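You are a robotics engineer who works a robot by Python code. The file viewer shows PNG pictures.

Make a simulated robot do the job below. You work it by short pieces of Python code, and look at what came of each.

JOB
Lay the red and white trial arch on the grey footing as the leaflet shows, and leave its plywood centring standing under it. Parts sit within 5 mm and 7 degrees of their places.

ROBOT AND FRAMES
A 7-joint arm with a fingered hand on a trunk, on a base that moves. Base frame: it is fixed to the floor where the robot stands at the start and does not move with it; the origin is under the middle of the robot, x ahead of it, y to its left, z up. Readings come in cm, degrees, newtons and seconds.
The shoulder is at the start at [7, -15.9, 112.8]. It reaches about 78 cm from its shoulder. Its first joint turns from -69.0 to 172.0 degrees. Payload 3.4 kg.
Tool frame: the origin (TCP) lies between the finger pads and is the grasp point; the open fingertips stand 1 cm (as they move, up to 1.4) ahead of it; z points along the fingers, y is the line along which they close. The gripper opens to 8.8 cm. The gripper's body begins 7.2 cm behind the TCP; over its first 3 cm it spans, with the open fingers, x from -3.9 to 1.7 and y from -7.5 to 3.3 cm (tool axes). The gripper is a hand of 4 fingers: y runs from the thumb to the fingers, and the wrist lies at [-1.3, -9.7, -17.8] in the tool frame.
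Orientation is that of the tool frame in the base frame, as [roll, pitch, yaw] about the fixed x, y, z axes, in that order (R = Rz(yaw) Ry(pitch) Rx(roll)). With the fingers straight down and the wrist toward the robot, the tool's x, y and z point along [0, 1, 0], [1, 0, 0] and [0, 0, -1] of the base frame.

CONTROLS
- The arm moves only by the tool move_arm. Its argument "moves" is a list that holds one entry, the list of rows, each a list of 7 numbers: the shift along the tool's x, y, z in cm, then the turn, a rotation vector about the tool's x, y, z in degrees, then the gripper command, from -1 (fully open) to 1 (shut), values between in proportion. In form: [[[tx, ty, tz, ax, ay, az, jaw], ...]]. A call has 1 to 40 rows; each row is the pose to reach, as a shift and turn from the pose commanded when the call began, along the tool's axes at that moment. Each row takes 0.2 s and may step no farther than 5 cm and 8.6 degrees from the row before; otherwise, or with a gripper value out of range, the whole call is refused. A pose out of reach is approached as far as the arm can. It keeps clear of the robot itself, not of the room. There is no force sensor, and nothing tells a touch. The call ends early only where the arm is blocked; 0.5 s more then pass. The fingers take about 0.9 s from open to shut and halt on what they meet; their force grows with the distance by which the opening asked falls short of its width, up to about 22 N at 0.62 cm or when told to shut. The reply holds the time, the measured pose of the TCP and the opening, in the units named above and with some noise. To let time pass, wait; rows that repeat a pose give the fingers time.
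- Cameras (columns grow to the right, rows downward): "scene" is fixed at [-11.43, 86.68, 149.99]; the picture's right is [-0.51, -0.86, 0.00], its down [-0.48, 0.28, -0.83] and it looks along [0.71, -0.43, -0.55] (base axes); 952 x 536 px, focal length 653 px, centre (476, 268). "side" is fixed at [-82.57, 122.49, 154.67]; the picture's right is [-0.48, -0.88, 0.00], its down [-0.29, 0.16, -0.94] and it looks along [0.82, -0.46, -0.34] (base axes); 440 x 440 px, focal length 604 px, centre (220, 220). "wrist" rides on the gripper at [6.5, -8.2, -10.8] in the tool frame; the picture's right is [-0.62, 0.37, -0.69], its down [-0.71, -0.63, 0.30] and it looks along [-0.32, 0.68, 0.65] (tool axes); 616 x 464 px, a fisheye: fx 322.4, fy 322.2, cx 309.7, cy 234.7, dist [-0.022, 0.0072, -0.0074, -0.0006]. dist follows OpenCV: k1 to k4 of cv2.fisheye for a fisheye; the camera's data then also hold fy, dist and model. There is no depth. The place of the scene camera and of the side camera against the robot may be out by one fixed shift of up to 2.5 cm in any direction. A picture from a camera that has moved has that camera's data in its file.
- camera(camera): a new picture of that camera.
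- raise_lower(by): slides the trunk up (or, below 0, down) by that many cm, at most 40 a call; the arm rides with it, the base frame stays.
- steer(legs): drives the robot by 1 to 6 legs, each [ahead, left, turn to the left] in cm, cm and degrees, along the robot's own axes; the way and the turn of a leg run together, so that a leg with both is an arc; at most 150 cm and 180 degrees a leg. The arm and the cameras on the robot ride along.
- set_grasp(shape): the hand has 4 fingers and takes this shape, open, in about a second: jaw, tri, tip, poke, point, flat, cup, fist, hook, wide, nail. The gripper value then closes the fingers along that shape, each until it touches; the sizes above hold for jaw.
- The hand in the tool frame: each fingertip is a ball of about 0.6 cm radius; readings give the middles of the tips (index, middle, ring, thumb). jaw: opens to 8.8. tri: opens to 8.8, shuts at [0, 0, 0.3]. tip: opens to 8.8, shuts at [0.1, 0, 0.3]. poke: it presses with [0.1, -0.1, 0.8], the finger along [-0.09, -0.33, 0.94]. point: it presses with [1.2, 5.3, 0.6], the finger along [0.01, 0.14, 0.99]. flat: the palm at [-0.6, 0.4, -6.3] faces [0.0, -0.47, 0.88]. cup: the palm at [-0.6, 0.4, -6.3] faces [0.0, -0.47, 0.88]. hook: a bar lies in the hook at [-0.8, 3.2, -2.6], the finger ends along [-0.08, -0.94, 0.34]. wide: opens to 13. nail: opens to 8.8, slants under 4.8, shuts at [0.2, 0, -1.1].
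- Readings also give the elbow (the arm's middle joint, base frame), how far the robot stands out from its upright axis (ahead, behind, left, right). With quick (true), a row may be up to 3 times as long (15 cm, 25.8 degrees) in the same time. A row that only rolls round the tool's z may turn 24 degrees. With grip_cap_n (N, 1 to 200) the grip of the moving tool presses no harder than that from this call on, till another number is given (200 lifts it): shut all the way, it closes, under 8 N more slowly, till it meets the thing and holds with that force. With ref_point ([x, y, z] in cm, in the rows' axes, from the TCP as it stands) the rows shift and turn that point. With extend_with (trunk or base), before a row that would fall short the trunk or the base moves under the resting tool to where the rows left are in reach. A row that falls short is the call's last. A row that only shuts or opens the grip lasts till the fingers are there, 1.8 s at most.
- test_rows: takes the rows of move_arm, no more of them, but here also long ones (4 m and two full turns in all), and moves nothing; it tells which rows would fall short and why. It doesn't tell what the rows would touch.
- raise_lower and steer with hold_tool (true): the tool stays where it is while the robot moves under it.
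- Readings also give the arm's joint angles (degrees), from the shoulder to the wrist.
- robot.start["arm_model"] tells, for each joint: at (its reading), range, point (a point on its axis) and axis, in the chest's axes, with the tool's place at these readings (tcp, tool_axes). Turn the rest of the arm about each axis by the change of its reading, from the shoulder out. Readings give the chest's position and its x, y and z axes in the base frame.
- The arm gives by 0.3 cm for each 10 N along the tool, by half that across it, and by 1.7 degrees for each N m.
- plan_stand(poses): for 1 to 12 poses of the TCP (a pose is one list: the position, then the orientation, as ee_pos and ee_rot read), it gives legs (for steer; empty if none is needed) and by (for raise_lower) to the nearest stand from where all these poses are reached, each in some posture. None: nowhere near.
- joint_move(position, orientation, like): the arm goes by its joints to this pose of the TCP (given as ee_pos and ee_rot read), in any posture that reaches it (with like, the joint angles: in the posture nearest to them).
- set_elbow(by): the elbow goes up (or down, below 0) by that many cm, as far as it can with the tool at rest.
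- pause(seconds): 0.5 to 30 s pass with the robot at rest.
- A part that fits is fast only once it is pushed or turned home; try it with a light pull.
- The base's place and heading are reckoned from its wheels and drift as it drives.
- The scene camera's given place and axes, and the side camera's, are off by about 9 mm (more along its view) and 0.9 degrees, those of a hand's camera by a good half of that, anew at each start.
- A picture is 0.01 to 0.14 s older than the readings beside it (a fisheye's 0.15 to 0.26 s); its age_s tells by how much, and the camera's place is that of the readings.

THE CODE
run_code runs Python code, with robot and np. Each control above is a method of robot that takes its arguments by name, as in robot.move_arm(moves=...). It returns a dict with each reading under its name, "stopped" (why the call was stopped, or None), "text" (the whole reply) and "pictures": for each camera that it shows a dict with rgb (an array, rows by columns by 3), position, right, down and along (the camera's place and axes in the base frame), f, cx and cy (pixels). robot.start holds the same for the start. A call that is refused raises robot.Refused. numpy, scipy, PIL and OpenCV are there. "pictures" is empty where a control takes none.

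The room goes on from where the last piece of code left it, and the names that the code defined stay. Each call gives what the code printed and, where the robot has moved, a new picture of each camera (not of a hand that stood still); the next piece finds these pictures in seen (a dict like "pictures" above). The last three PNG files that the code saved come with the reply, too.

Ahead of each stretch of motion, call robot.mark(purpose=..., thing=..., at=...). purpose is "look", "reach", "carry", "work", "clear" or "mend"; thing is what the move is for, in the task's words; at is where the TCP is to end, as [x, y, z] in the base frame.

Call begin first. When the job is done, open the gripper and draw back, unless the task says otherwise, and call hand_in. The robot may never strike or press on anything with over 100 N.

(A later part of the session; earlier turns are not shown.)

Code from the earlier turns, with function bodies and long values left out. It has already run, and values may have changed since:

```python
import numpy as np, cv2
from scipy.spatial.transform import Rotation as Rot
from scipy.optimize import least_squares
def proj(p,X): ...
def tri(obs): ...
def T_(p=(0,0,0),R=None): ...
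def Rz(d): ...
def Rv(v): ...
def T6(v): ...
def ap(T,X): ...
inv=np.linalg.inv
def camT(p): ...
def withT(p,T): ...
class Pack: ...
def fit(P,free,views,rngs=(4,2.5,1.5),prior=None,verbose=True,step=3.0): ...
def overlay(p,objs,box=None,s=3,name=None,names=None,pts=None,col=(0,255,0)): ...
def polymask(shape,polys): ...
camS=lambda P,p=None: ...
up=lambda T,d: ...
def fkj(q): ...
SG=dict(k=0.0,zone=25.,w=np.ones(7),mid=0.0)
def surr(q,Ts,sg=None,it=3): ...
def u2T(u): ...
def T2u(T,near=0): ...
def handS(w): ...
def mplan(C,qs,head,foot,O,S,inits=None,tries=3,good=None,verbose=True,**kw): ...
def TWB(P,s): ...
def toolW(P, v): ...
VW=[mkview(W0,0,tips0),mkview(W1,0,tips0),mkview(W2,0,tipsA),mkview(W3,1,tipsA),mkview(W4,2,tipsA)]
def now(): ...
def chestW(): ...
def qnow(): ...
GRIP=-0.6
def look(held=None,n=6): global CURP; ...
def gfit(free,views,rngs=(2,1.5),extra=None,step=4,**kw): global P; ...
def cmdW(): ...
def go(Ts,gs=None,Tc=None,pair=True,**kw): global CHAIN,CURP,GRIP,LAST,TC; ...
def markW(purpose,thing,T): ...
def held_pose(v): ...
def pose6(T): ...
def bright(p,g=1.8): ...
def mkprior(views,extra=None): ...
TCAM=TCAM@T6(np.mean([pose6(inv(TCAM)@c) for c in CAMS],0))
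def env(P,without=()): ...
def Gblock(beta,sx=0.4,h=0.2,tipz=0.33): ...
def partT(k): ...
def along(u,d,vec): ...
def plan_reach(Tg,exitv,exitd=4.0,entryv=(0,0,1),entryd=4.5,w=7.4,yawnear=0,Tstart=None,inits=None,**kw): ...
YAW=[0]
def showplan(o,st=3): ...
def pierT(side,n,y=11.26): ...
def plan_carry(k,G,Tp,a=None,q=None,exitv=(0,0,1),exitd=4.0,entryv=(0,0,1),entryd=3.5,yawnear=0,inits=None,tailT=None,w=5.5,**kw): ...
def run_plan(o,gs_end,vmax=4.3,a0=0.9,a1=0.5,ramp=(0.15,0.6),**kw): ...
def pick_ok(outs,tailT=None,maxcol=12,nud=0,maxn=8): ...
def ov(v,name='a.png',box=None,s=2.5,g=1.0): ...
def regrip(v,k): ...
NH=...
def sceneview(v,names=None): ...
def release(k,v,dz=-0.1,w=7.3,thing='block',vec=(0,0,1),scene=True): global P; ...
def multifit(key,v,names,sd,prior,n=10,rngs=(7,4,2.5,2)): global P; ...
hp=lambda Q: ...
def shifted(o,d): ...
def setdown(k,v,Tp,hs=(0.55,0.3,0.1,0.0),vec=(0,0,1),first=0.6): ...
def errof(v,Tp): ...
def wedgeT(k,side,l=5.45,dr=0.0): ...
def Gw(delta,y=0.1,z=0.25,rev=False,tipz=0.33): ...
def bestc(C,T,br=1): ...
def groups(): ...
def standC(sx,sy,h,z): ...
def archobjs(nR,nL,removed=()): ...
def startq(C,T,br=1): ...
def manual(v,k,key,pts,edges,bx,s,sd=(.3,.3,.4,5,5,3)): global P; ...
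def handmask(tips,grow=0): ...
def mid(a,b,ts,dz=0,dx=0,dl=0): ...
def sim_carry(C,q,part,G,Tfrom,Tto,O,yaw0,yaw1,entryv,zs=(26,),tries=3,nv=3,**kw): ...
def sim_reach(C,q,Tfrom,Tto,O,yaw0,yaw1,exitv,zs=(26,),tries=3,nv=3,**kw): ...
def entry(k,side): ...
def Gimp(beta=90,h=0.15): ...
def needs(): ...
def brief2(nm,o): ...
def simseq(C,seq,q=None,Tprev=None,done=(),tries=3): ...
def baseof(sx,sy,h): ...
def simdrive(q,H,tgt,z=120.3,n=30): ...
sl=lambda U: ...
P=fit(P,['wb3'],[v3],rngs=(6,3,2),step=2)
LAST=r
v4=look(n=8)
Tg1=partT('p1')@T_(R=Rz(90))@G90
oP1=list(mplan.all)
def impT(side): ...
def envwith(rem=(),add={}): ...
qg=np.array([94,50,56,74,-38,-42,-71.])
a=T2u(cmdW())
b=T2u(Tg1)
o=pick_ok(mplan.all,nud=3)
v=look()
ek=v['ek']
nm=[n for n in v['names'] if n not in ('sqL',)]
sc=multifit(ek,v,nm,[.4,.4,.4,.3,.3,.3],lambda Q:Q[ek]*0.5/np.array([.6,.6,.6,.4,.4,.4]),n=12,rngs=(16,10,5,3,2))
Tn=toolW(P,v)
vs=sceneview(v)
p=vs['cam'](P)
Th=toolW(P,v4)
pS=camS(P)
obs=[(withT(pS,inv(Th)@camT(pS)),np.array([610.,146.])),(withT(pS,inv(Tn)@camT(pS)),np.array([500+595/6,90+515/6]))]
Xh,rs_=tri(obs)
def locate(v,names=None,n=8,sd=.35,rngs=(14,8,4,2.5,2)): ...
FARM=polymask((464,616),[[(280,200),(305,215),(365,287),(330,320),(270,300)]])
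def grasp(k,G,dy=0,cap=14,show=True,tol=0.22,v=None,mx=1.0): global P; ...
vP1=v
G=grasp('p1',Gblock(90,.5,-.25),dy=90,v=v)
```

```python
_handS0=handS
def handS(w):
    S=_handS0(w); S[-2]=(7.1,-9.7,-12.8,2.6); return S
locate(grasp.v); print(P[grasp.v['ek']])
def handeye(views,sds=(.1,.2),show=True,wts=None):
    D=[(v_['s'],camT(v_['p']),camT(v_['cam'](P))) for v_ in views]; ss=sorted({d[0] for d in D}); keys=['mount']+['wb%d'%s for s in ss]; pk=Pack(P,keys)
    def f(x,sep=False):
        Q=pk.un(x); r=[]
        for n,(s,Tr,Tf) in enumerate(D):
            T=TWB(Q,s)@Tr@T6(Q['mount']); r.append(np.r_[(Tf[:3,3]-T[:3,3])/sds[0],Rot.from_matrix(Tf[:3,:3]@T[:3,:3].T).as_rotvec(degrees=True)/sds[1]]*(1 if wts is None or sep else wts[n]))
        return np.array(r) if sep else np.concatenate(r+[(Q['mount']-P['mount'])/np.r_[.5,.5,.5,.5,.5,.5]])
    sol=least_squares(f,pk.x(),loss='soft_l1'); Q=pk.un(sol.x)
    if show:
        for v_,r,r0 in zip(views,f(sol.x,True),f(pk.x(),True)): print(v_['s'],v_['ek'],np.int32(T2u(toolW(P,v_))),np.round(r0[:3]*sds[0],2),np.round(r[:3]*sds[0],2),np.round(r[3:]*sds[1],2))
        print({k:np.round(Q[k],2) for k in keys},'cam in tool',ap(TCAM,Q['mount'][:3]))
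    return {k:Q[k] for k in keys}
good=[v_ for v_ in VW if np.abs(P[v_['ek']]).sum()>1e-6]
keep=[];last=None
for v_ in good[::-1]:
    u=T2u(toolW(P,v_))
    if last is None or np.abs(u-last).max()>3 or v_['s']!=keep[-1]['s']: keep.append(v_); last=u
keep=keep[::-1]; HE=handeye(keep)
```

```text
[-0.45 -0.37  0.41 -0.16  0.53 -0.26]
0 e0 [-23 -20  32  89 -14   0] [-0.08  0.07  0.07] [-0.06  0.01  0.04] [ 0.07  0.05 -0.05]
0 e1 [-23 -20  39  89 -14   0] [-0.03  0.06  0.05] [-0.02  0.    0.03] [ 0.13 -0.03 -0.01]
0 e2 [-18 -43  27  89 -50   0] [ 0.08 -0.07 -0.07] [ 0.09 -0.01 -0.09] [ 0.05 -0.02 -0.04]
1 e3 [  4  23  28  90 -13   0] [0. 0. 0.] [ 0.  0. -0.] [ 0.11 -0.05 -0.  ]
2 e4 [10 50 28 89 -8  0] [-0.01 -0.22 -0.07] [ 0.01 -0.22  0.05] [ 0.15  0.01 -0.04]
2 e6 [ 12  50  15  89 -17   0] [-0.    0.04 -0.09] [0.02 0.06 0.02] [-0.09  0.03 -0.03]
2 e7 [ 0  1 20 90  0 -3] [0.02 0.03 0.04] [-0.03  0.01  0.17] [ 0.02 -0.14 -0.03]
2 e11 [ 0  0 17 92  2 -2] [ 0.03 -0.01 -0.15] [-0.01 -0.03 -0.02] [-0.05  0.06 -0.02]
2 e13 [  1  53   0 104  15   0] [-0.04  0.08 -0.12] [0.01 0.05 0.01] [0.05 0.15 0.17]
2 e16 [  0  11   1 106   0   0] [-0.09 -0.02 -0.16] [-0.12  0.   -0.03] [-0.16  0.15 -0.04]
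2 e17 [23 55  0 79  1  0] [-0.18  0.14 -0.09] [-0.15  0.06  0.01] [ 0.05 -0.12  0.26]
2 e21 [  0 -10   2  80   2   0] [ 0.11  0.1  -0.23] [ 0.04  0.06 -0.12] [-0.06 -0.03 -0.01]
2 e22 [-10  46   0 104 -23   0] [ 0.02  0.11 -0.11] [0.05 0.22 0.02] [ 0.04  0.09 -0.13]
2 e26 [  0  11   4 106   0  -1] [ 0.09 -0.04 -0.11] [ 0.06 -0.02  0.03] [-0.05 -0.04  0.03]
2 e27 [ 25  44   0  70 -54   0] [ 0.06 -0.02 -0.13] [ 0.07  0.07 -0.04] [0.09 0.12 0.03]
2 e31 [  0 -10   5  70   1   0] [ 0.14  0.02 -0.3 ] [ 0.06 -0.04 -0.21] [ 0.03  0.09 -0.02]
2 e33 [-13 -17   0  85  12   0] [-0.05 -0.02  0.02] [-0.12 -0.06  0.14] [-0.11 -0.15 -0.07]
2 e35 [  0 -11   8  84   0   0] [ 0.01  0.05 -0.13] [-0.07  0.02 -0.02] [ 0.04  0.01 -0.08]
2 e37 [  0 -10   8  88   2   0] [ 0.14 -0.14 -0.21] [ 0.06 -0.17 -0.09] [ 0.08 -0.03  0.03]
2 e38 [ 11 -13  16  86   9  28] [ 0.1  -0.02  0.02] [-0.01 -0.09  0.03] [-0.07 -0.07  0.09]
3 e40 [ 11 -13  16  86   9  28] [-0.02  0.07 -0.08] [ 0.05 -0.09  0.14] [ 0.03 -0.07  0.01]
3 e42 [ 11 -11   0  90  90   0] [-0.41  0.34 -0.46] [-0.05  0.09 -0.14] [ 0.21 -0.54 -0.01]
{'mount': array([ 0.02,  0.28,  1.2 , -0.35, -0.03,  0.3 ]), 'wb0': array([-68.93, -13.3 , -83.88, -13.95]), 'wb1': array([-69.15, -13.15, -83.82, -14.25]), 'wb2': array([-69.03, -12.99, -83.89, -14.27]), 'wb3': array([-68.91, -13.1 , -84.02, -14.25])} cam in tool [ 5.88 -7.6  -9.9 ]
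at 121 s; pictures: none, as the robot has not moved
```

```python
def adopt(HE):
    global P
    cams=[camT(v_['cam'](P)) for v_ in VW]; M0=TCAM@T6(P['mount']); P.update({k:np.array(x) for k,x in HE.items()}); Dm=M0@inv(TCAM@T6(P['mount']))
    for v_,Tf in zip(VW,cams): P[v_['ek']]=pose6(inv(TWB(P,v_['s'])@camT(v_['p'])@T6(P['mount']))@Tf)
    return Dm
Dm=adopt(HE); G=G@Dm; print(T2u(T_(R=Rz(-90))@G)); ESD=np.array([.15,.15,.15,.2,.2,.2])
FUDGE=[0.0]
def grasp(k,G,dy=0,cap=14,show=True,tol=0.22,v=None,mx=1.0):
    global P
    if v is None: v=look(); sc=locate(v); print('e',P[v['ek']],sc)
    grasp.v0=v; Tpart=partT(k)@T_(R=Rz(dy)); Tn=toolW(P,v); Tw=Tpart@G@T_((0,FUDGE[0],0)); d=Tw[:3,3]-Tn[:3,3]
    print('tool in part',T2u(inv(Tpart)@Tn),'trim',d)
    if show: ov(v,'b.png',box=(150,80,490,440),s=2.5,g=1.5)
    if np.linalg.norm(d)>mx: raise RuntimeError('large offset, look first')
    if np.linalg.norm(d)>tol:
        Tg=T_(d)@Tn; go([Tg,Tg],[GRIP,1.0],Tc=Tn,grip_cap_n=cap,pair=False)
    else: Tg=Tn; go([Tn],[1.0],Tc=Tn,grip_cap_n=cap,pair=False)
    G0=inv(partT(k))@Tg; NH[0]+=1; hk='h%d'%NH[0]; P[hk]=np.zeros(6); e0=P[v['ek']].copy(); v=look((k,hk,G0)); P[v['ek']]=e0
    sc=multifit(hk,v,[k],[.12,.1,.1,.5,.5,1.3],lambda Q:Q[hk]*0.5/np.array([.25,.2,.15,1.0,1.0,2.0]),n=8)
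    G1=regrip(v,k); print('held: tool in part',T2u(T_(R=Rz(-dy))@G1),sc,'tips',LAST['fingertips'],'w',LAST['gripper_width']); grasp.v=v
    if show: ov(v,'a.png',box=(150,80,490,440),s=2.5,g=1.5)
    return G1
Tp=pierT('L',2,11.29)@T_(R=Rz(-90)); Tpre=T_((0,0.45,1.1))@Tp
a=T2u(cmdW(),90); b=T2u(Tpre@G); print(a,b)
ini=[mid(along(a,4,(0,0,1)),along(b,3.5,(0,.4,1)),(.25,.5,.75),dz=z,dx=dx,dl=dl) for z,dx,dl in ((20,0,0),(18,6,15),(24,3,10))]
plan_carry('p1',G,Tpre,entryv=(0,0.4,1),tailT=Tp,tries=5,good=None,want=2.6,verbose=False,inits=ini)
for o in mplan.all: brief2('L2',o)
o=pick_ok(mplan.all,Tp@G,nud=3); showplan(o)
```

```text
[-0.01  0.53  0.32 89.63  0.2  -0.74]
[ 11.99 -11.58  -0.28  89.94  91.12  -0.04] [-0.01 12.27  8.92 89.63  0.2  -0.74]
L2        cost-L   28 L  82 col 0.1 arm 6.0 body 12.8 margin 20 maxdq 10 [117  -2  46  86 -93 -61 112] yaw 0
L2        cost-L   28 L  85 col 0.0 arm 6.0 body 11.6 margin 19 maxdq 10 [118  -2  45  86 -92 -60 113] yaw 0
L2        cost-L   32 L  84 col 0.1 arm 6.0 body 10.6 margin 17 maxdq 11 [120  -4  43  86 -90 -58 113] yaw 0
L2        cost-L   31 L  86 col 0.1 arm 6.0 body 12.2 margin 20 maxdq 11 [117  -1  48  86 -95 -62 112] yaw 0
L2        cost-L   28 L  93 col 0.0 arm 5.8 body 13.3 margin 23 maxdq 8 [113   1  52  86  80  66 -67] yaw 0
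cost 110 L 82 {'col': 0.1, 'arm': 0.0, 'body': 0.0, 'err': 0.0, 'lim': 1.5, 'end': 3.0, 'jv': 12.3, 'bend': 8.4, 'lean': 0.0} margin 20 arm 6.0 body 12.8 qend [117  -2  46  86 -93 -61 112]
[ 12.  -11.6  -0.3  89.9  91.1  -0. ] -0.1 [ 95  49  55  73 -36 -42 -72]
[ 10.8 -13.1   6.2  90.3  87.2   2. ] 4.0 [108  58  51  85 -41 -43 -62]
[  8.8 -15.7  11.2  91.1  79.5   5.8] 4.0 [123  70  45  99 -50 -41 -47]
[  7.9 -14.9  15.5  92.7  69.    8. ] 4.0 [135  73  40 109 -67 -38 -22]
[  8.3 -10.9  18.2  94.7  58.5   8.1] 4.0 [141  63  37 112 -84 -33  10]
[ 8.7 -5.6 19.6 95.1 48.8  8.2] 3.6 [140  48  38 110 -96 -33  40]
[ 9.   0.2 20.2 94.5 39.8  8.5] 3.1 [ 136   34   42  104 -101  -37   60]
[ 9.   6.2 20.2 93.1 31.2  8.8] 3.2 [ 131   21   46   94 -100  -43   72]
[ 7.9 11.3 19.3 91.6 21.5  7.9] 3.4 [126   9  48  84 -96 -50  82]
[ 5.  13.7 16.7 90.5 11.4  4.7] 2.2 [123   1  49  79 -92 -58  92]
[ 1.  13.6 13.  89.8  2.5  0.4] 1.7 [121  -2  50  81 -89 -63 103]
[-0.  12.3  8.9 89.6  0.2 -0.7] 0.5 [118  -2  47  85 -92 -61 111]
at 121 s; pictures: scene, wrist, side
```

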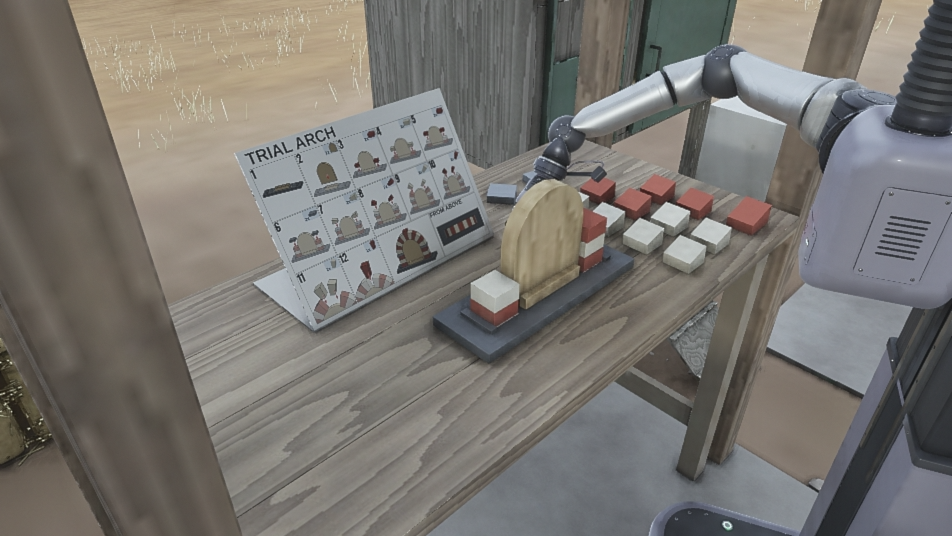

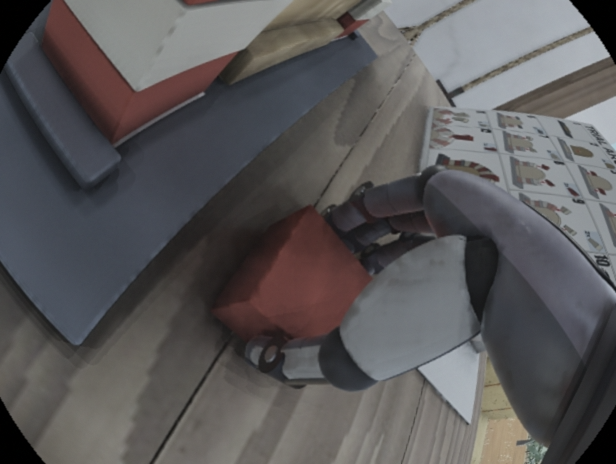

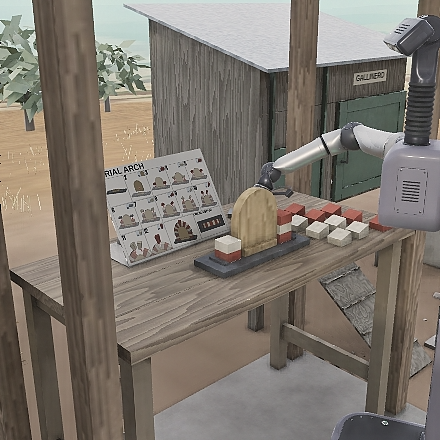

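```python
o5=[x for x in mplan.all if x['qtail'][5]>0][0]; oAlt=o
plan_carry('p1',G,Tpre,entryv=(0,0.4,1),tailT=Tp,tries=3,good=None,want=2.6,verbose=False,inits=[o5['V']]*3,sig=(2,2,2,6,7,5),qgoal=o5['qtail'])
for o in mplan.all: brief2('L2',o)
o=pick_ok(mplan.all,Tp@G,nud=3); showplan(o,2)
for sg in (dict(SG,k=.3,zone=20.),dict(SG,k=.5,zone=27.),dict(SG,k=.15,zone=15.)): print(np.int32(surr(qnow(),[inv(chestW())@u2T(u) for u in o['U']],sg)[0][-1]))
```

```text
L2        cost-L   24 L  91 col 0.0 arm 5.7 body 13.5 margin 23 maxdq 7 [113   1  53  86  79  67 -67] yaw 0
L2        cost-L   23 L  92 col 0.1 arm 5.6 body 13.8 margin 24 maxdq 7 [112   2  54  86  78  67 -67] yaw 0
L2        cost-L   24 L  91 col 0.2 arm 5.7 body 13.6 margin 23 maxdq 7 [112   1  53  86  79  67 -67] yaw 0
cost 114 L 91 {'col': 0.0, 'arm': 0.0, 'body': 0.0, 'err': 0.0, 'lim': 0.6, 'end': 1.5, 'jv': 10.4, 'bend': 7.9, 'lean': 0.4, 'goal': 0.0} margin 24 arm 5.7 body 13.5 qend [113   1  53  86  79  67 -67]
[ 12.  -11.6  -0.3  89.9  91.1  -0. ] -0.1 [ 95  49  55  73 -36 -42 -72]
[ 12.1 -11.1   3.9  89.1  89.6   2.1] 3.8 [101  51  55  76 -36 -45 -68]
[12.2 -9.6  5.9 86.7 85.2  8.2] 4.0 [100  53  58  76 -31 -43 -67]
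[12.4 -8.2  7.6 84.2 80.8 14.4] 4.0 [ 98  55  61  78 -27 -40 -67]
[12.7 -6.6  9.3 81.8 75.8 20.1] 4.0 [ 97  56  64  80 -23 -36 -66]
[12.9 -4.8 11.  79.6 70.4 25.2] 4.0 [ 95  57  67  83 -19 -29 -66]
[13.3 -2.9 12.8 77.6 64.4 29.6] 4.0 [ 95  58  69  86 -17 -22 -64]
[13.6 -0.8 14.6 75.9 58.  33.2] 4.0 [ 95  57  70  90 -15 -13 -62]
[13.5  1.4 16.4 74.7 51.1 35.6] 3.4 [100  55  66  95 -14   0 -57]
[12.8  3.8 18.  74.4 44.  36.6] 2.6 [109  50  56 100  -9  13 -54]
[11.7  6.3 19.3 74.9 36.9 36.1] 2.9 [117  42  50 104   1  27 -54]
[10.1  8.7 20.5 75.9 30.1 34.5] 2.6 [122  32  47 106  15  39 -55]
[ 8.3 10.7 21.  77.5 23.4 31.5] 3.5 [125  23  48 105  30  48 -56]
[ 6.5 12.3 20.5 79.5 17.4 26.8] 3.6 [126  15  50 101  44  55 -59]
[ 4.9 13.1 19.2 81.7 12.4 21. ] 2.8 [125   9  52  97  57  59 -62]
[ 3.4 13.4 17.3 84.1  8.5 14.7] 2.3 [123   6  53  93  67  63 -66]
[ 1.9 13.5 15.2 86.4  5.   8.2] 1.9 [120   3  55  88  75  66 -69]
[ 0.5 13.5 12.9 88.7  1.6  1.8] 1.7 [117   1  56  84  81  69 -72]
[-0.  12.3  8.9 89.6  0.2 -0.7] 0.5 [113   1  54  85  81  67 -69]
[-0.  12.3  8.9 89.6  0.2 -0.7] 0.5 [113   1  54  85  81  67 -69]
[113   1  54  85  81  67 -69]
[113   1  54  85  80  68 -69]
[113   1  54  85  81  67 -69]
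at 121 s; pictures: scene, wrist, side
```

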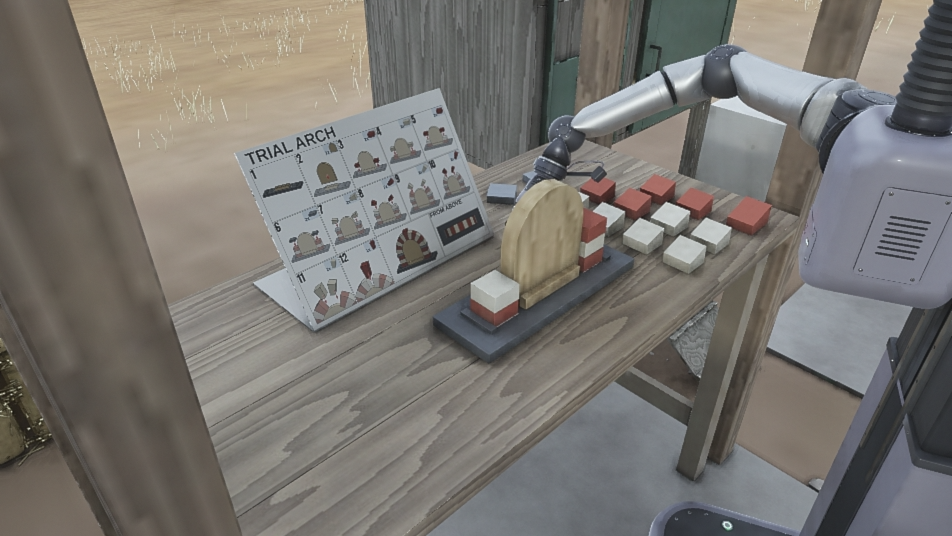

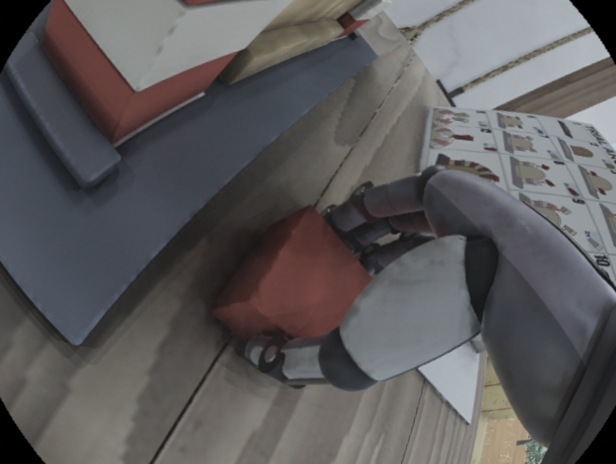

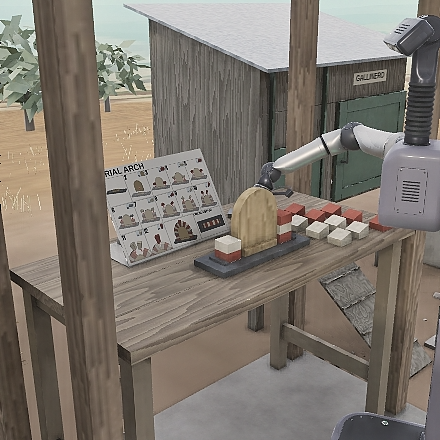

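```python
def measure(k,G,scene=True,sd=(.15,.15,.25,2,1,1.5),ms=8,drop=(),rngs=(9,5,3,2),ws=1.5):
    global P
    NH[0]+=1; hk='h%d'%NH[0]; P[hk]=np.zeros(6); v=look((k,hk,G),n=8); v['names']=[n for n in v['names'] if n not in drop and not n.startswith('sq')]; sd=np.array(sd,float); hp=lambda Q:Q[hk]*0.5/sd
    vh={kk:x for kk,x in v.items() if kk!='ek'}; vh['mask']=v['mask']&~FARM; vh['names']=[k]; vo=dict(v,names=[n for n in v['names'] if n!=k]); v['vh'],v['vo']=vh,vo
    sc2=locate(v,n=5,sd=.2,rngs=(10,5,3,2)); sc=multifit(hk,vh,[k],np.minimum(sd,[.15,.15,.2,1.5,1,1]),hp,n=ms,rngs=rngs)
    gfit([hk],[vo,vh],rngs=(2.5,2),step=2.5,extra=hp,verbose=False); print('wrist',pose6(held_pose(v)),'e',P[v['ek']],'slip',P[hk],sc,sc2)
    if scene:
        vs=sceneview(v); v['vs']=vs
        gfit([hk],[vo,vh,dict(vs,w=ws,names=[k])],rngs=(2,1.5),step=2,extra=hp); print('both ',pose6(held_pose(v)),'sd',fit.sd[hk])
    return v
def zoomW(v,name='a.png',bx=(140,170,400,410),s=4,g=1.5): return overlay(bright(v['cam'](P),g),v['objs'](P),bx,s,name,names=v['names'])
def zoomS(v,X,name='b.png',r=45,s=9,g=1.2):
    vs=v['vs']; p=vs['cam'](P); u=proj(p,np.array(X,float)); return overlay(bright(p,g),vs['objs'](P),(u[0]-r,u[1]-r,u[0]+r,u[1]+r),s,name,names=v['names'])
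markW('carry','red pier block',Tp@G); run_plan(o,None)
v=measure('p1',G); print(errof(v,Tp),LAST['fingertips']); zoomW(v); zoomS(v,Tp[:3,3])
```

```text
t 126.7 rows 25 W [-0.09 12.35  9.   89.37  0.37 -0.43] w 4.9 q [114.2, 1.4, 53.7, 86.1, 80.8, 67.3, -68.4] dq [-2  2  3  0 -4  3  0] err [ 0.08 -0.08 -0.09] [-0.32  0.26 -0.17] stopped None
wrist [ -0.08  11.73   8.58   2.77   4.4  -90.66] e [ 0.13 -0.04  0.04 -0.03  0.02  0.09] slip [-0.04  0.1   0.18  1.37 -4.26  0.81] [82, 82, 82, 82, 82, 82, 74, 73] [324, 324, 324, 323, 323]
fit [(553, 0.26), (149, 0.24), (48, 0.16)]
both  [ -0.02  11.69   8.42   3.11   4.31 -90.41] sd [0.01 0.01 0.03 0.29 0.16 0.12]
(array([-0.02,  0.4 ,  0.92]), array([ 4.72,  0.76, -0.47])) [[0.44, 3.12, 0.44], [-0.93, 3.24, 0.26], [-2.35, 3.13, -0.05], [-0.06, -3.07, 0.3]]
at 127 s; pictures: scene, wrist, side, a.png, b.png
```

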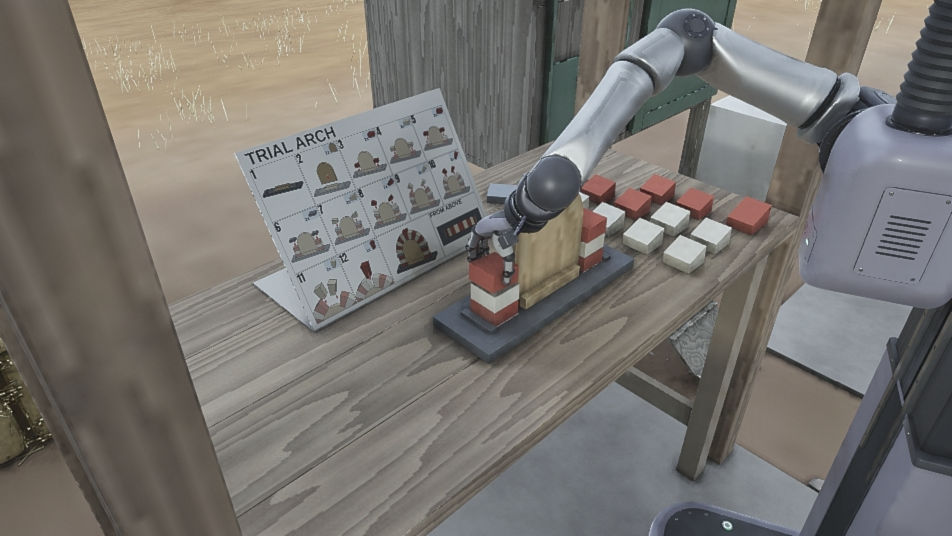

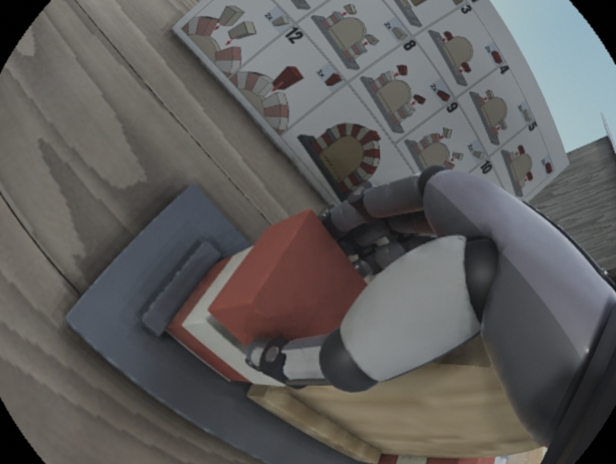

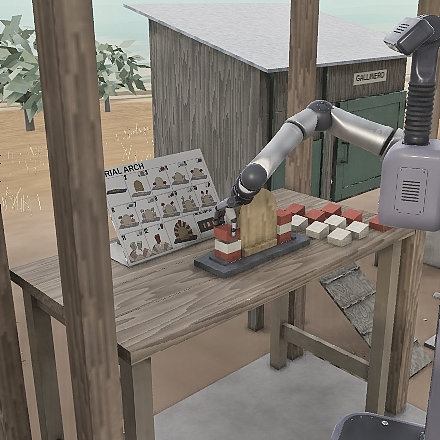

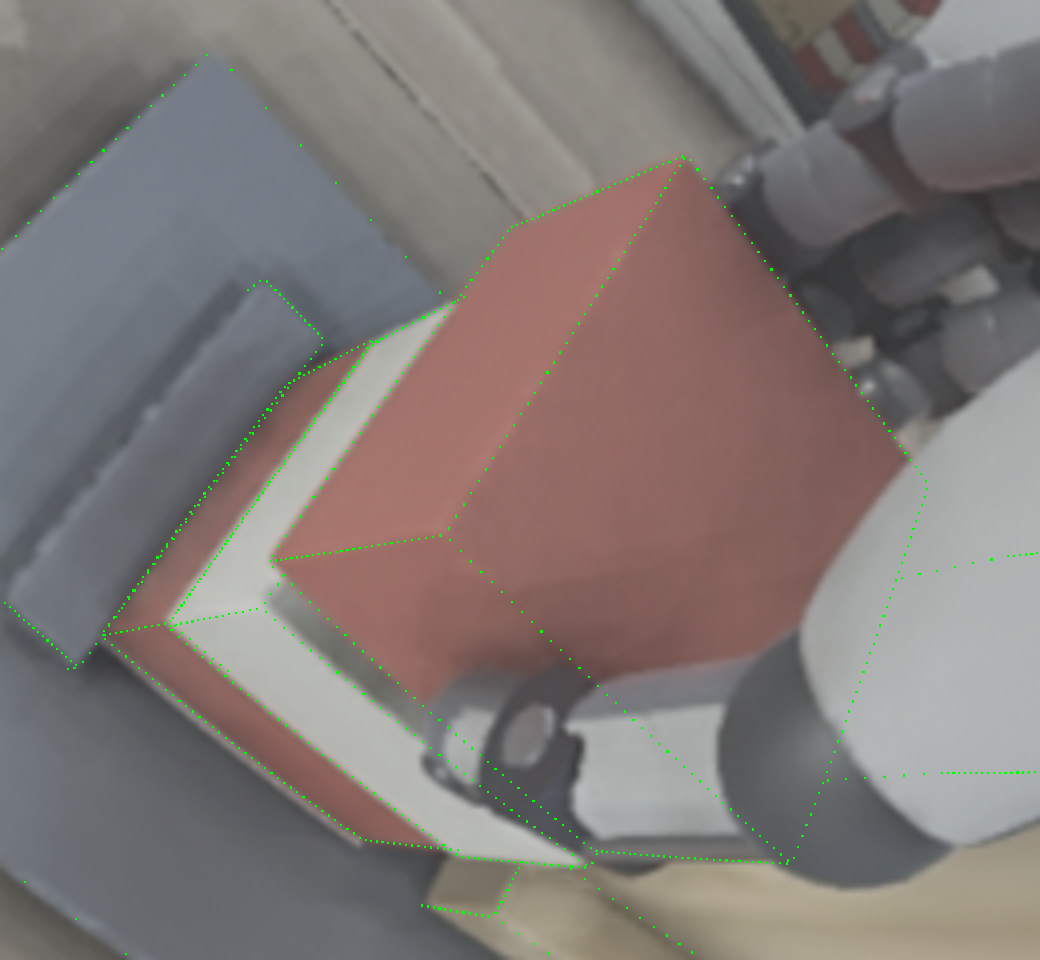

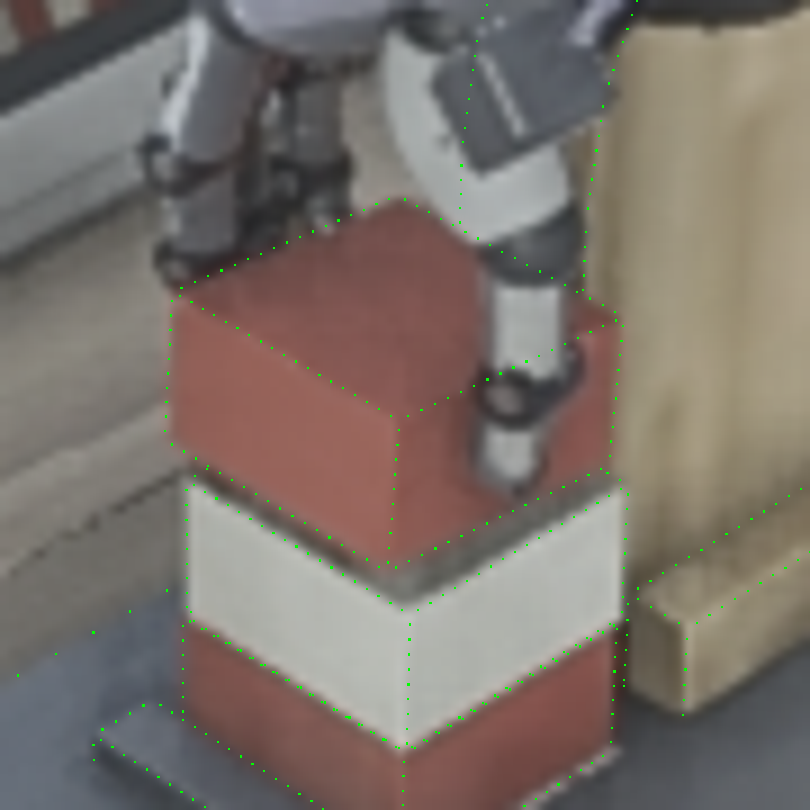

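```python
G=setdown('p1',v,up(Tp,0.03),hs=(0.5,0.25,0.08,0.0),vec=(0,0.15,1))
v=measure('p1',G,sd=(.08,.08,.1,1.2,.8,1),ms=3,rngs=(4,2.5,2)); print(errof(v,Tp),LAST['fingertips']); zoomW(v); zoomS(v,Tp[:3,3])
```

```text
t 128.0 rows 5 W [-0.13 11.91  8.05 94.34  0.62  0.25] w 4.9 q [113.1, -1.4, 52.7, 83.4, 82.2, 70.2, -71.7] dq [0 0 0 0 0 0 0] err [-0.02 -0.15  0.06] [ 0.1  -0.26  0.13] stopped None
wrist [ -0.07  11.23   7.54   1.09  -0.8  -91.1 ] e [ 0.09 -0.01  0.07  0.05  0.02  0.01] slip [ 0.03  0.   -0.03 -1.23 -0.43  1.  ] [64, 64, 40] [377, 377, 377, 376, 376]
fit [(635, 0.25), (146, 0.19), (43, 0.22)]
both  [ -0.09  11.25   7.59   0.95  -0.79 -91.17] sd [0.01 0.02 0.04 0.28 0.2  0.13]
(array([-0.09, -0.04,  0.09]), array([ 0.11, -1.1 , -1.18])) [[0.44, 3.12, 0.44], [-0.93, 3.24, 0.26], [-2.46, 3.12, 0.1], [0.09, -3.09, 0.33]]
at 128 s; pictures: scene, wrist, side, a.png, b.png
```

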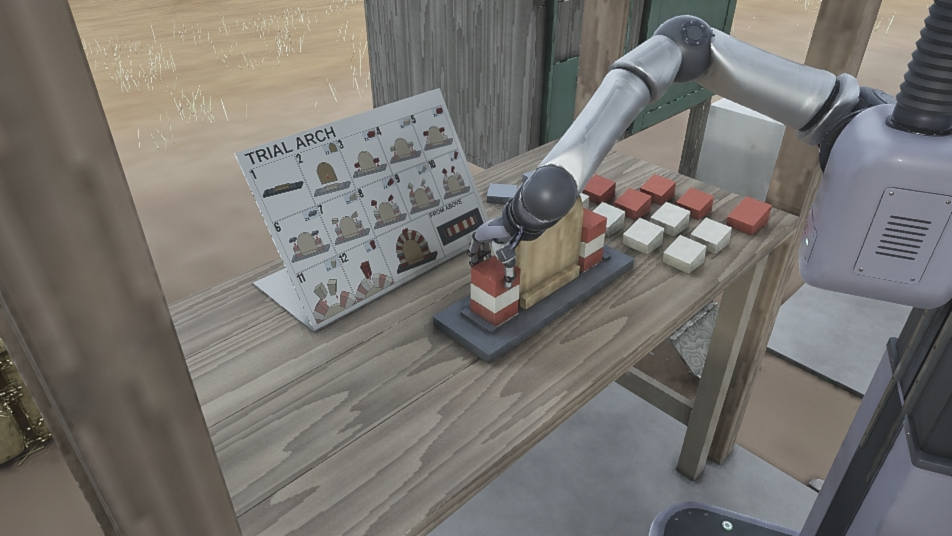

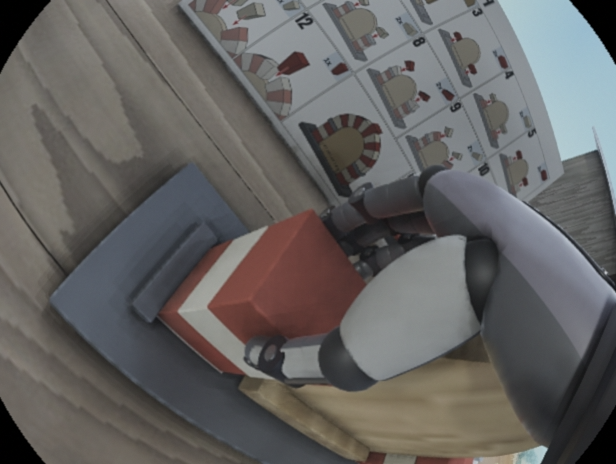

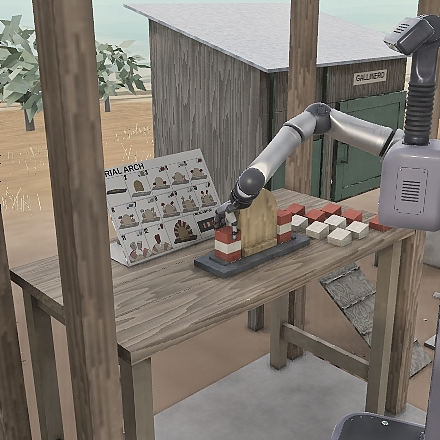

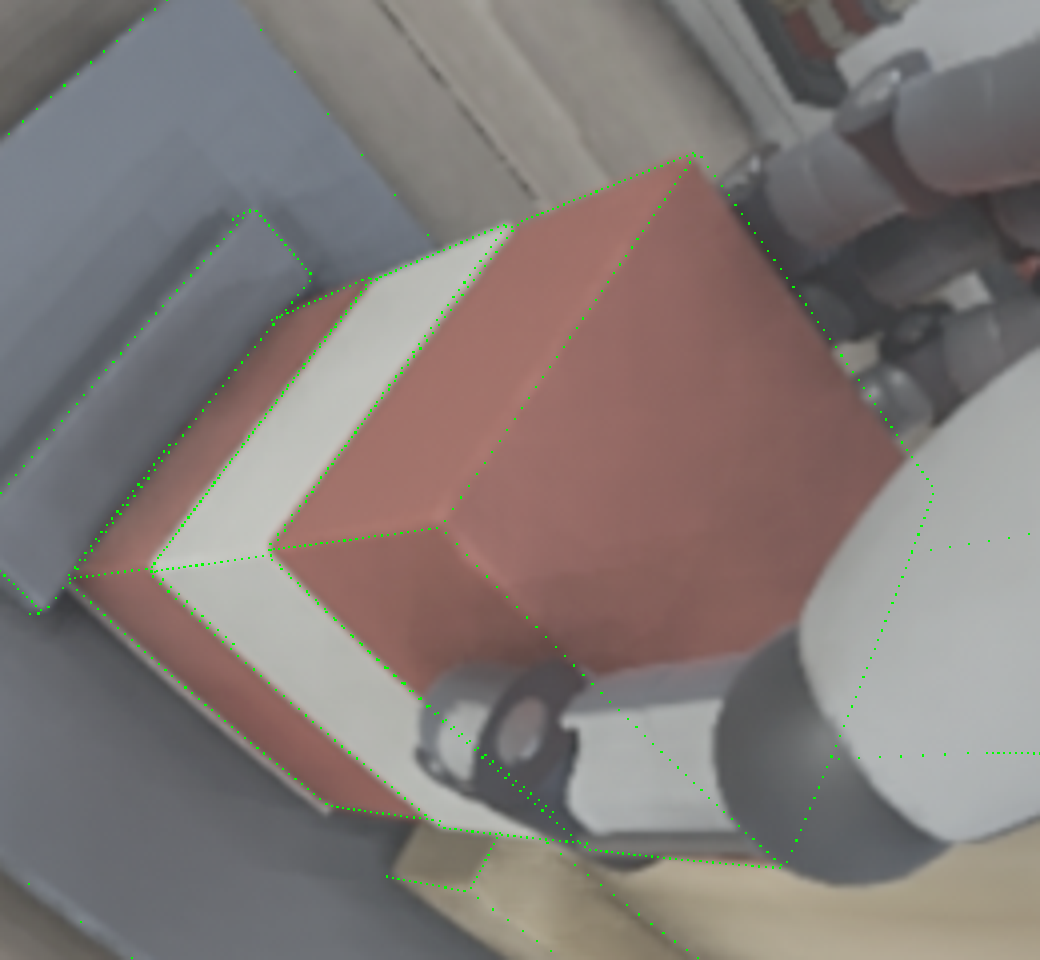

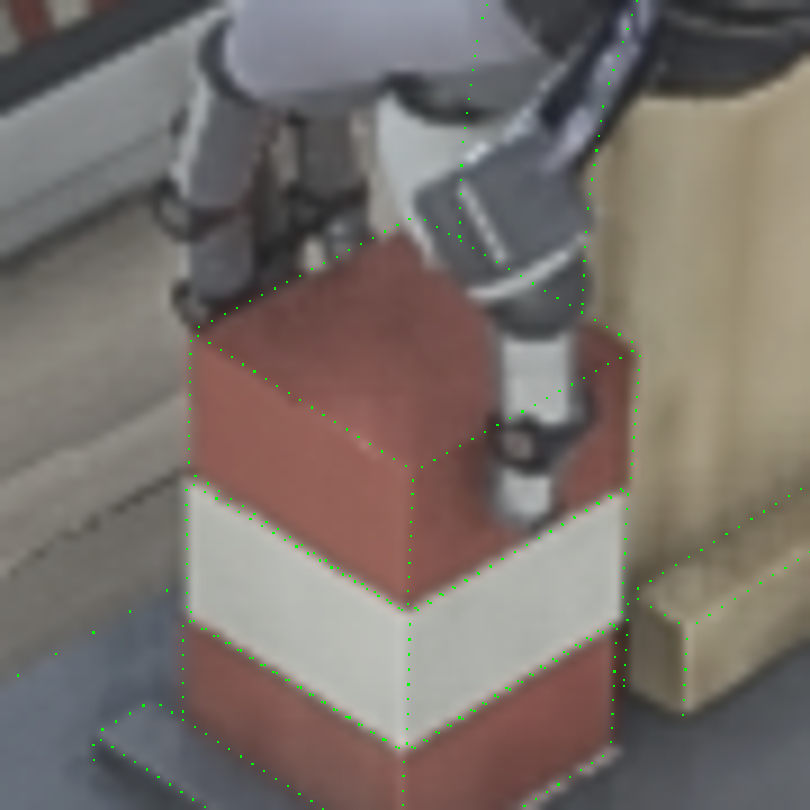

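```python
def settle_fit(k,p0,sd=(.15,.15,.1,.7,.7,1.5),scene=True,drop=(),e0=None):
    global P
    key=k+'@'; v=look(n=8); v['names']=[n for n in v['names'] if n not in drop and not n.startswith('sq')]; sd=np.array(sd,float)
    if e0 is not None: P[v['ek']]=e0.copy()
    ex=lambda Q:np.r_[Q[key][:3]-p0[:3],Rot.from_matrix(Rv(Q[key][3:])@Rv(p0[3:]).T).as_rotvec(degrees=True)]*0.5/sd
    vo=dict(v,names=[n for n in v['names'] if n!=k]); vh={kk:x for kk,x in v.items() if kk!='ek'}; vh['mask']=v['mask']&~FARM; vh['names']=[k]; v['vo'],v['vh']=vo,vh
    P=fit(P,[v['ek']],[vo],rngs=(6,3),prior=mkprior([v]),verbose=False)
    P=fit(P,[key],[vh],rngs=(6,3),prior=ex,verbose=False)
    vs=[dict(sceneview(v),w=1.5,names=[k])] if scene else []
    gfit([key],[vo,vh]+vs,rngs=(2.5,2),step=2,extra=ex); print('placed',k,P[key],'moved',pose6(T6(P[key])@inv(T6(p0)))[3:],P[key][:3]-p0[:3],'e',P[v['ek']]); print('tool',T2u(toolW(P,v),YAW[0])); v['vs']=vs[0] if vs else None
    return v
e0=P[v['ek']]; p0=release('p1',v,dz=0,thing='red pier block'); v=settle_fit('p1',p0,e0=e0,sd=(.15,.15,.05,.3,.3,1.5)); zoomW(v); zoomS(v,Tp[:3,3])
print(pose6(T6(P['p1@'])@T_(R=Rz(90))))
```

```text
t 129.2 rows 1 W [-0.12 11.92  8.07 94.36  0.63  0.27] w 7.41 q [113.1, -1.4, 52.7, 83.2, 82.3, 70.2, -71.8] dq [0 0 0 0 0 0 0] err [ 0.08 -0.07  0.01] [ 0.01 -0.06  0.02] stopped None
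fit [(605, 0.25), (153, 0.2), (42, 0.2)]
placed p1 [ -0.09  11.25   7.58   1.25  -0.05 -91.17] moved [0.66 0.27 0.01] [ 0.    0.01 -0.01] e [0.08 0.01 0.08 0.04 0.02 0.01]
tool [-0.03 11.84  8.08 94.35  0.64  0.31]
[-0.09 11.25  7.58  0.76 -0.83 -1.17]
at 129 s; pictures: scene, wrist, side, a.png, b.png
```

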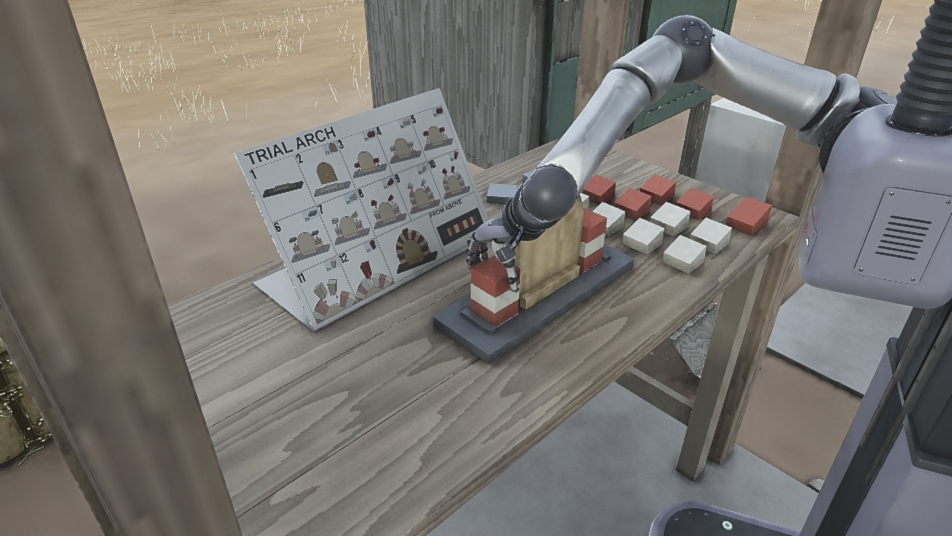

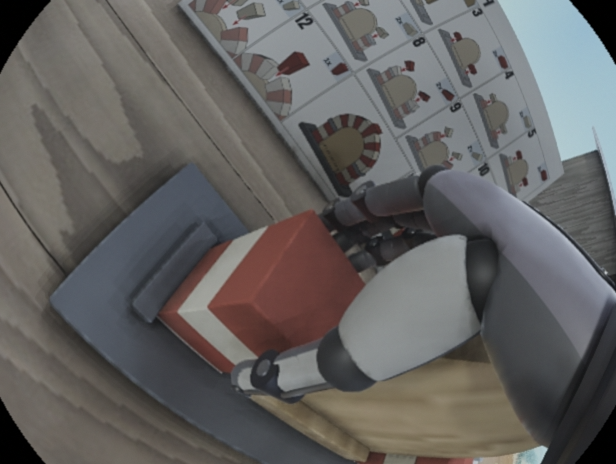

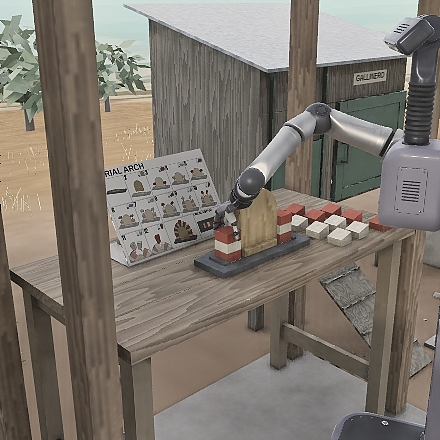

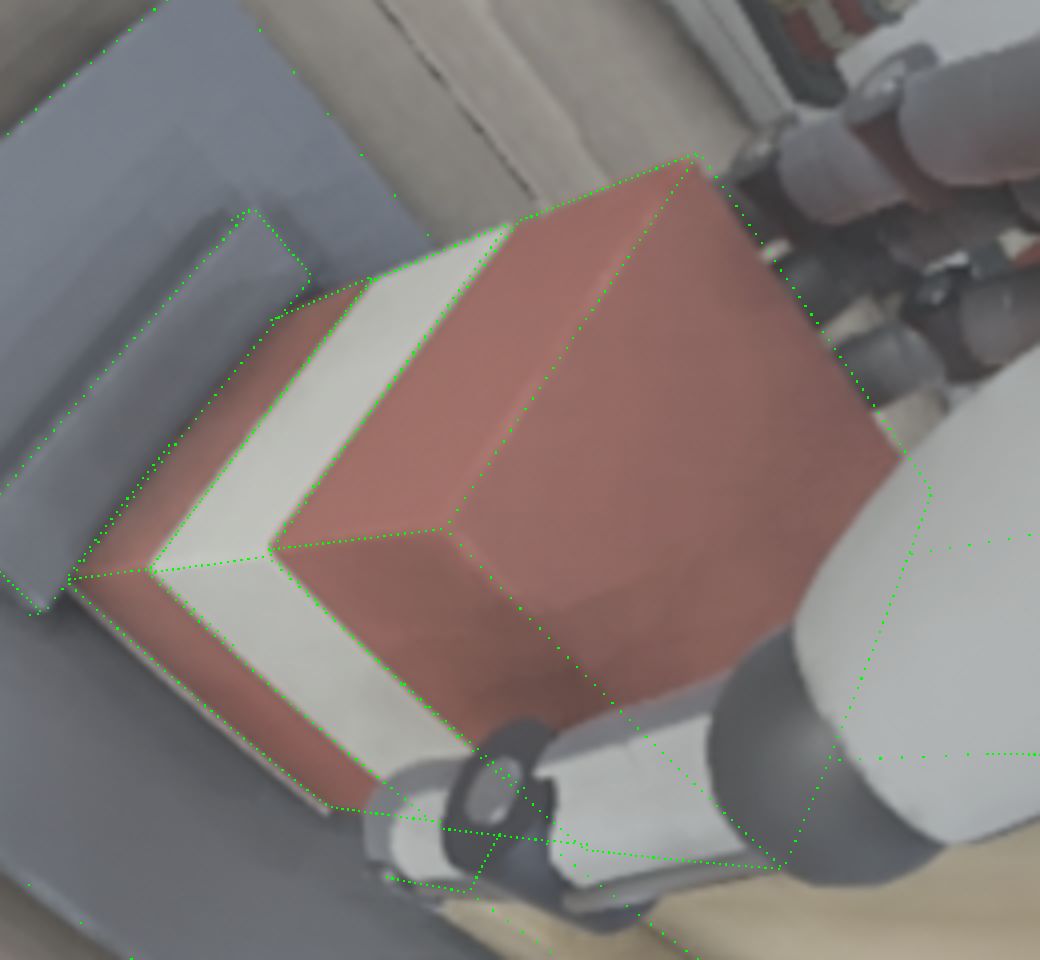

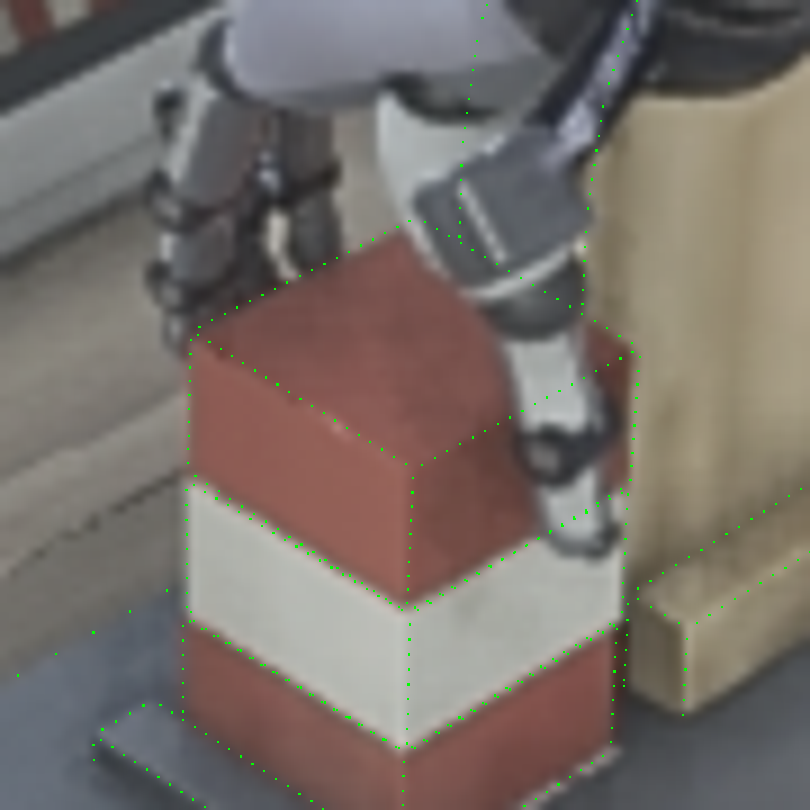

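```python
P['p1@']=pose6(T_((-0.07,11.25,7.5),Rz(-90.9))); zoomW(v,'a.png')
HE=handeye(keep+[vP1,v],show=False); print({k:np.round(x,2) for k,x in HE.items()})
CB=chestW(); print(ap(CB,fkj(qnow())[3][1]))
for g,dy,b_ in (('g1',-90,80),('g1',-90,76),('g1',0,90),('g2',0,88),('g2',0,92)):
    T=partT(g)@T_(R=Rz(dy))@Gblock(b_,.2,.1); q=startq(CB,T); print(g,dy,b_,None if q is None else np.int32(q))
GI1=Gblock(79,.2,.1); Tg=partT('g1')@T_(R=Rz(-90))@GI1; YAW[0]=0
a=T2u(cmdW()); b=T2u(Tg); ini=[mid(along(a,4,(0,.1,1)),along(b,5,(0,0,1)),(.25,.5,.75),dz=z,dx=dx,dl=dl) for z,dx,dl in ((20,0,0),(16,3,15),(24,-3,10))]
plan_reach(Tg,(0,.1,1),exitd=3.5,w=8.3,yawnear=-50,inits=ini,tries=4,good=None,want=2.6,skip=(2,4.5),verbose=False)
for o in mplan.all: brief2('g1',o)
o=pick_ok(mplan.all,nud=3); showplan(o)
```

```text
{'mount': array([ 0.06,  0.25,  1.27, -0.34, -0.02,  0.3 ]), 'wb0': array([-68.99, -13.25, -83.86, -13.94]), 'wb1': array([-69.23, -13.11, -83.81, -14.25]), 'wb2': array([-69.11, -12.96, -83.89, -14.27]), 'wb3': array([-68.96, -13.09, -84.03, -14.26])}
[-33.82 -27.7   30.24]
g1 -90 80 [ 80  26  70  29  67  59 -82]
g1 -90 76 [ 84  31  61  38  69  55 -73]
g1 0 90 None
g2 0 88 [  93   50   47   50   89   31 -129]
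g2 0 92 [  94   47   44   49   88   33 -127]
g1        cost-L   32 L  69 col 0.0 arm 6.0 body 14.2 margin 21 maxdq 5 [ 87  24  45  32  87  52 -78] yaw -50
g1        cost-L   32 L  70 col 0.0 arm 6.0 body 14.0 margin 21 maxdq 6 [ 87  24  45  32  87  53 -78] yaw -50
g1        cost-L   34 L  68 col 0.0 arm 6.0 body 14.1 margin 21 maxdq 6 [ 87  24  45  32  87  52 -78] yaw -50
g1        cost-L   33 L  69 col 0.0 arm 6.0 body 14.0 margin 21 maxdq 6 [ 87  24  45  32  87  52 -78] yaw -50
cost 100 L 69 {'col': 0.0, 'arm': 0.0, 'body': 0.0, 'err': 0.0, 'lim': 2.4, 'end': 13.8, 'jv': 4.1, 'bend': 4.9, 'lean': 0.0} margin 22 arm 6.0 body 14.2 qend [ 87  24  45  32  87  52 -78]
[-0.1 11.9  8.  94.3  0.7  0.1] 0.8 [113  -1  52  83  82  69 -71]
[ 1.9 11.6 13.4 92.4 -2.4 -0.2] 2.6 [117   2  55  81  86  72 -76]
[ 5.5 10.2 17.  88.9 -8.3 -0.6] 3.1 [119   6  56  77  88  73 -78]
[  9.5   7.   18.9  86.3 -14.4  -0.8] 2.7 [120  11  55  75  89  73 -78]
[ 13.1   2.3  18.2  85.4 -19.6  -0.6] 4.0 [120  17  52  76  87  72 -77]
[ 16.3  -2.5  16.8  85.  -24.7  -0.6] 4.0 [119  22  49  76  86  70 -77]
[ 19.2  -7.2  15.6  84.4 -30.8  -1.2] 3.3 [118  26  47  73  85  70 -77]
[ 22.1 -11.5  13.5  83.3 -37.1  -1.4] 4.0 [115  29  45  69  84  67 -76]
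[ 25.  -15.3  10.4  81.7 -42.7  -1. ] 4.0 [110  30  43  62  83  64 -75]
[ 27.9 -19.    6.8  80.  -47.8  -0.4] 2.9 [102  30  43  51  84  59 -75]
[ 29.6 -21.1   1.6  79.  -50.8   0. ] 0.0 [ 91  26  44  37  86  54 -77]
[ 29.6 -21.1  -0.6  79.  -50.8   0. ] -0.4 [ 87  24  45  32  87  52 -78]
at 129 s; pictures: scene, wrist, side, a.png
```

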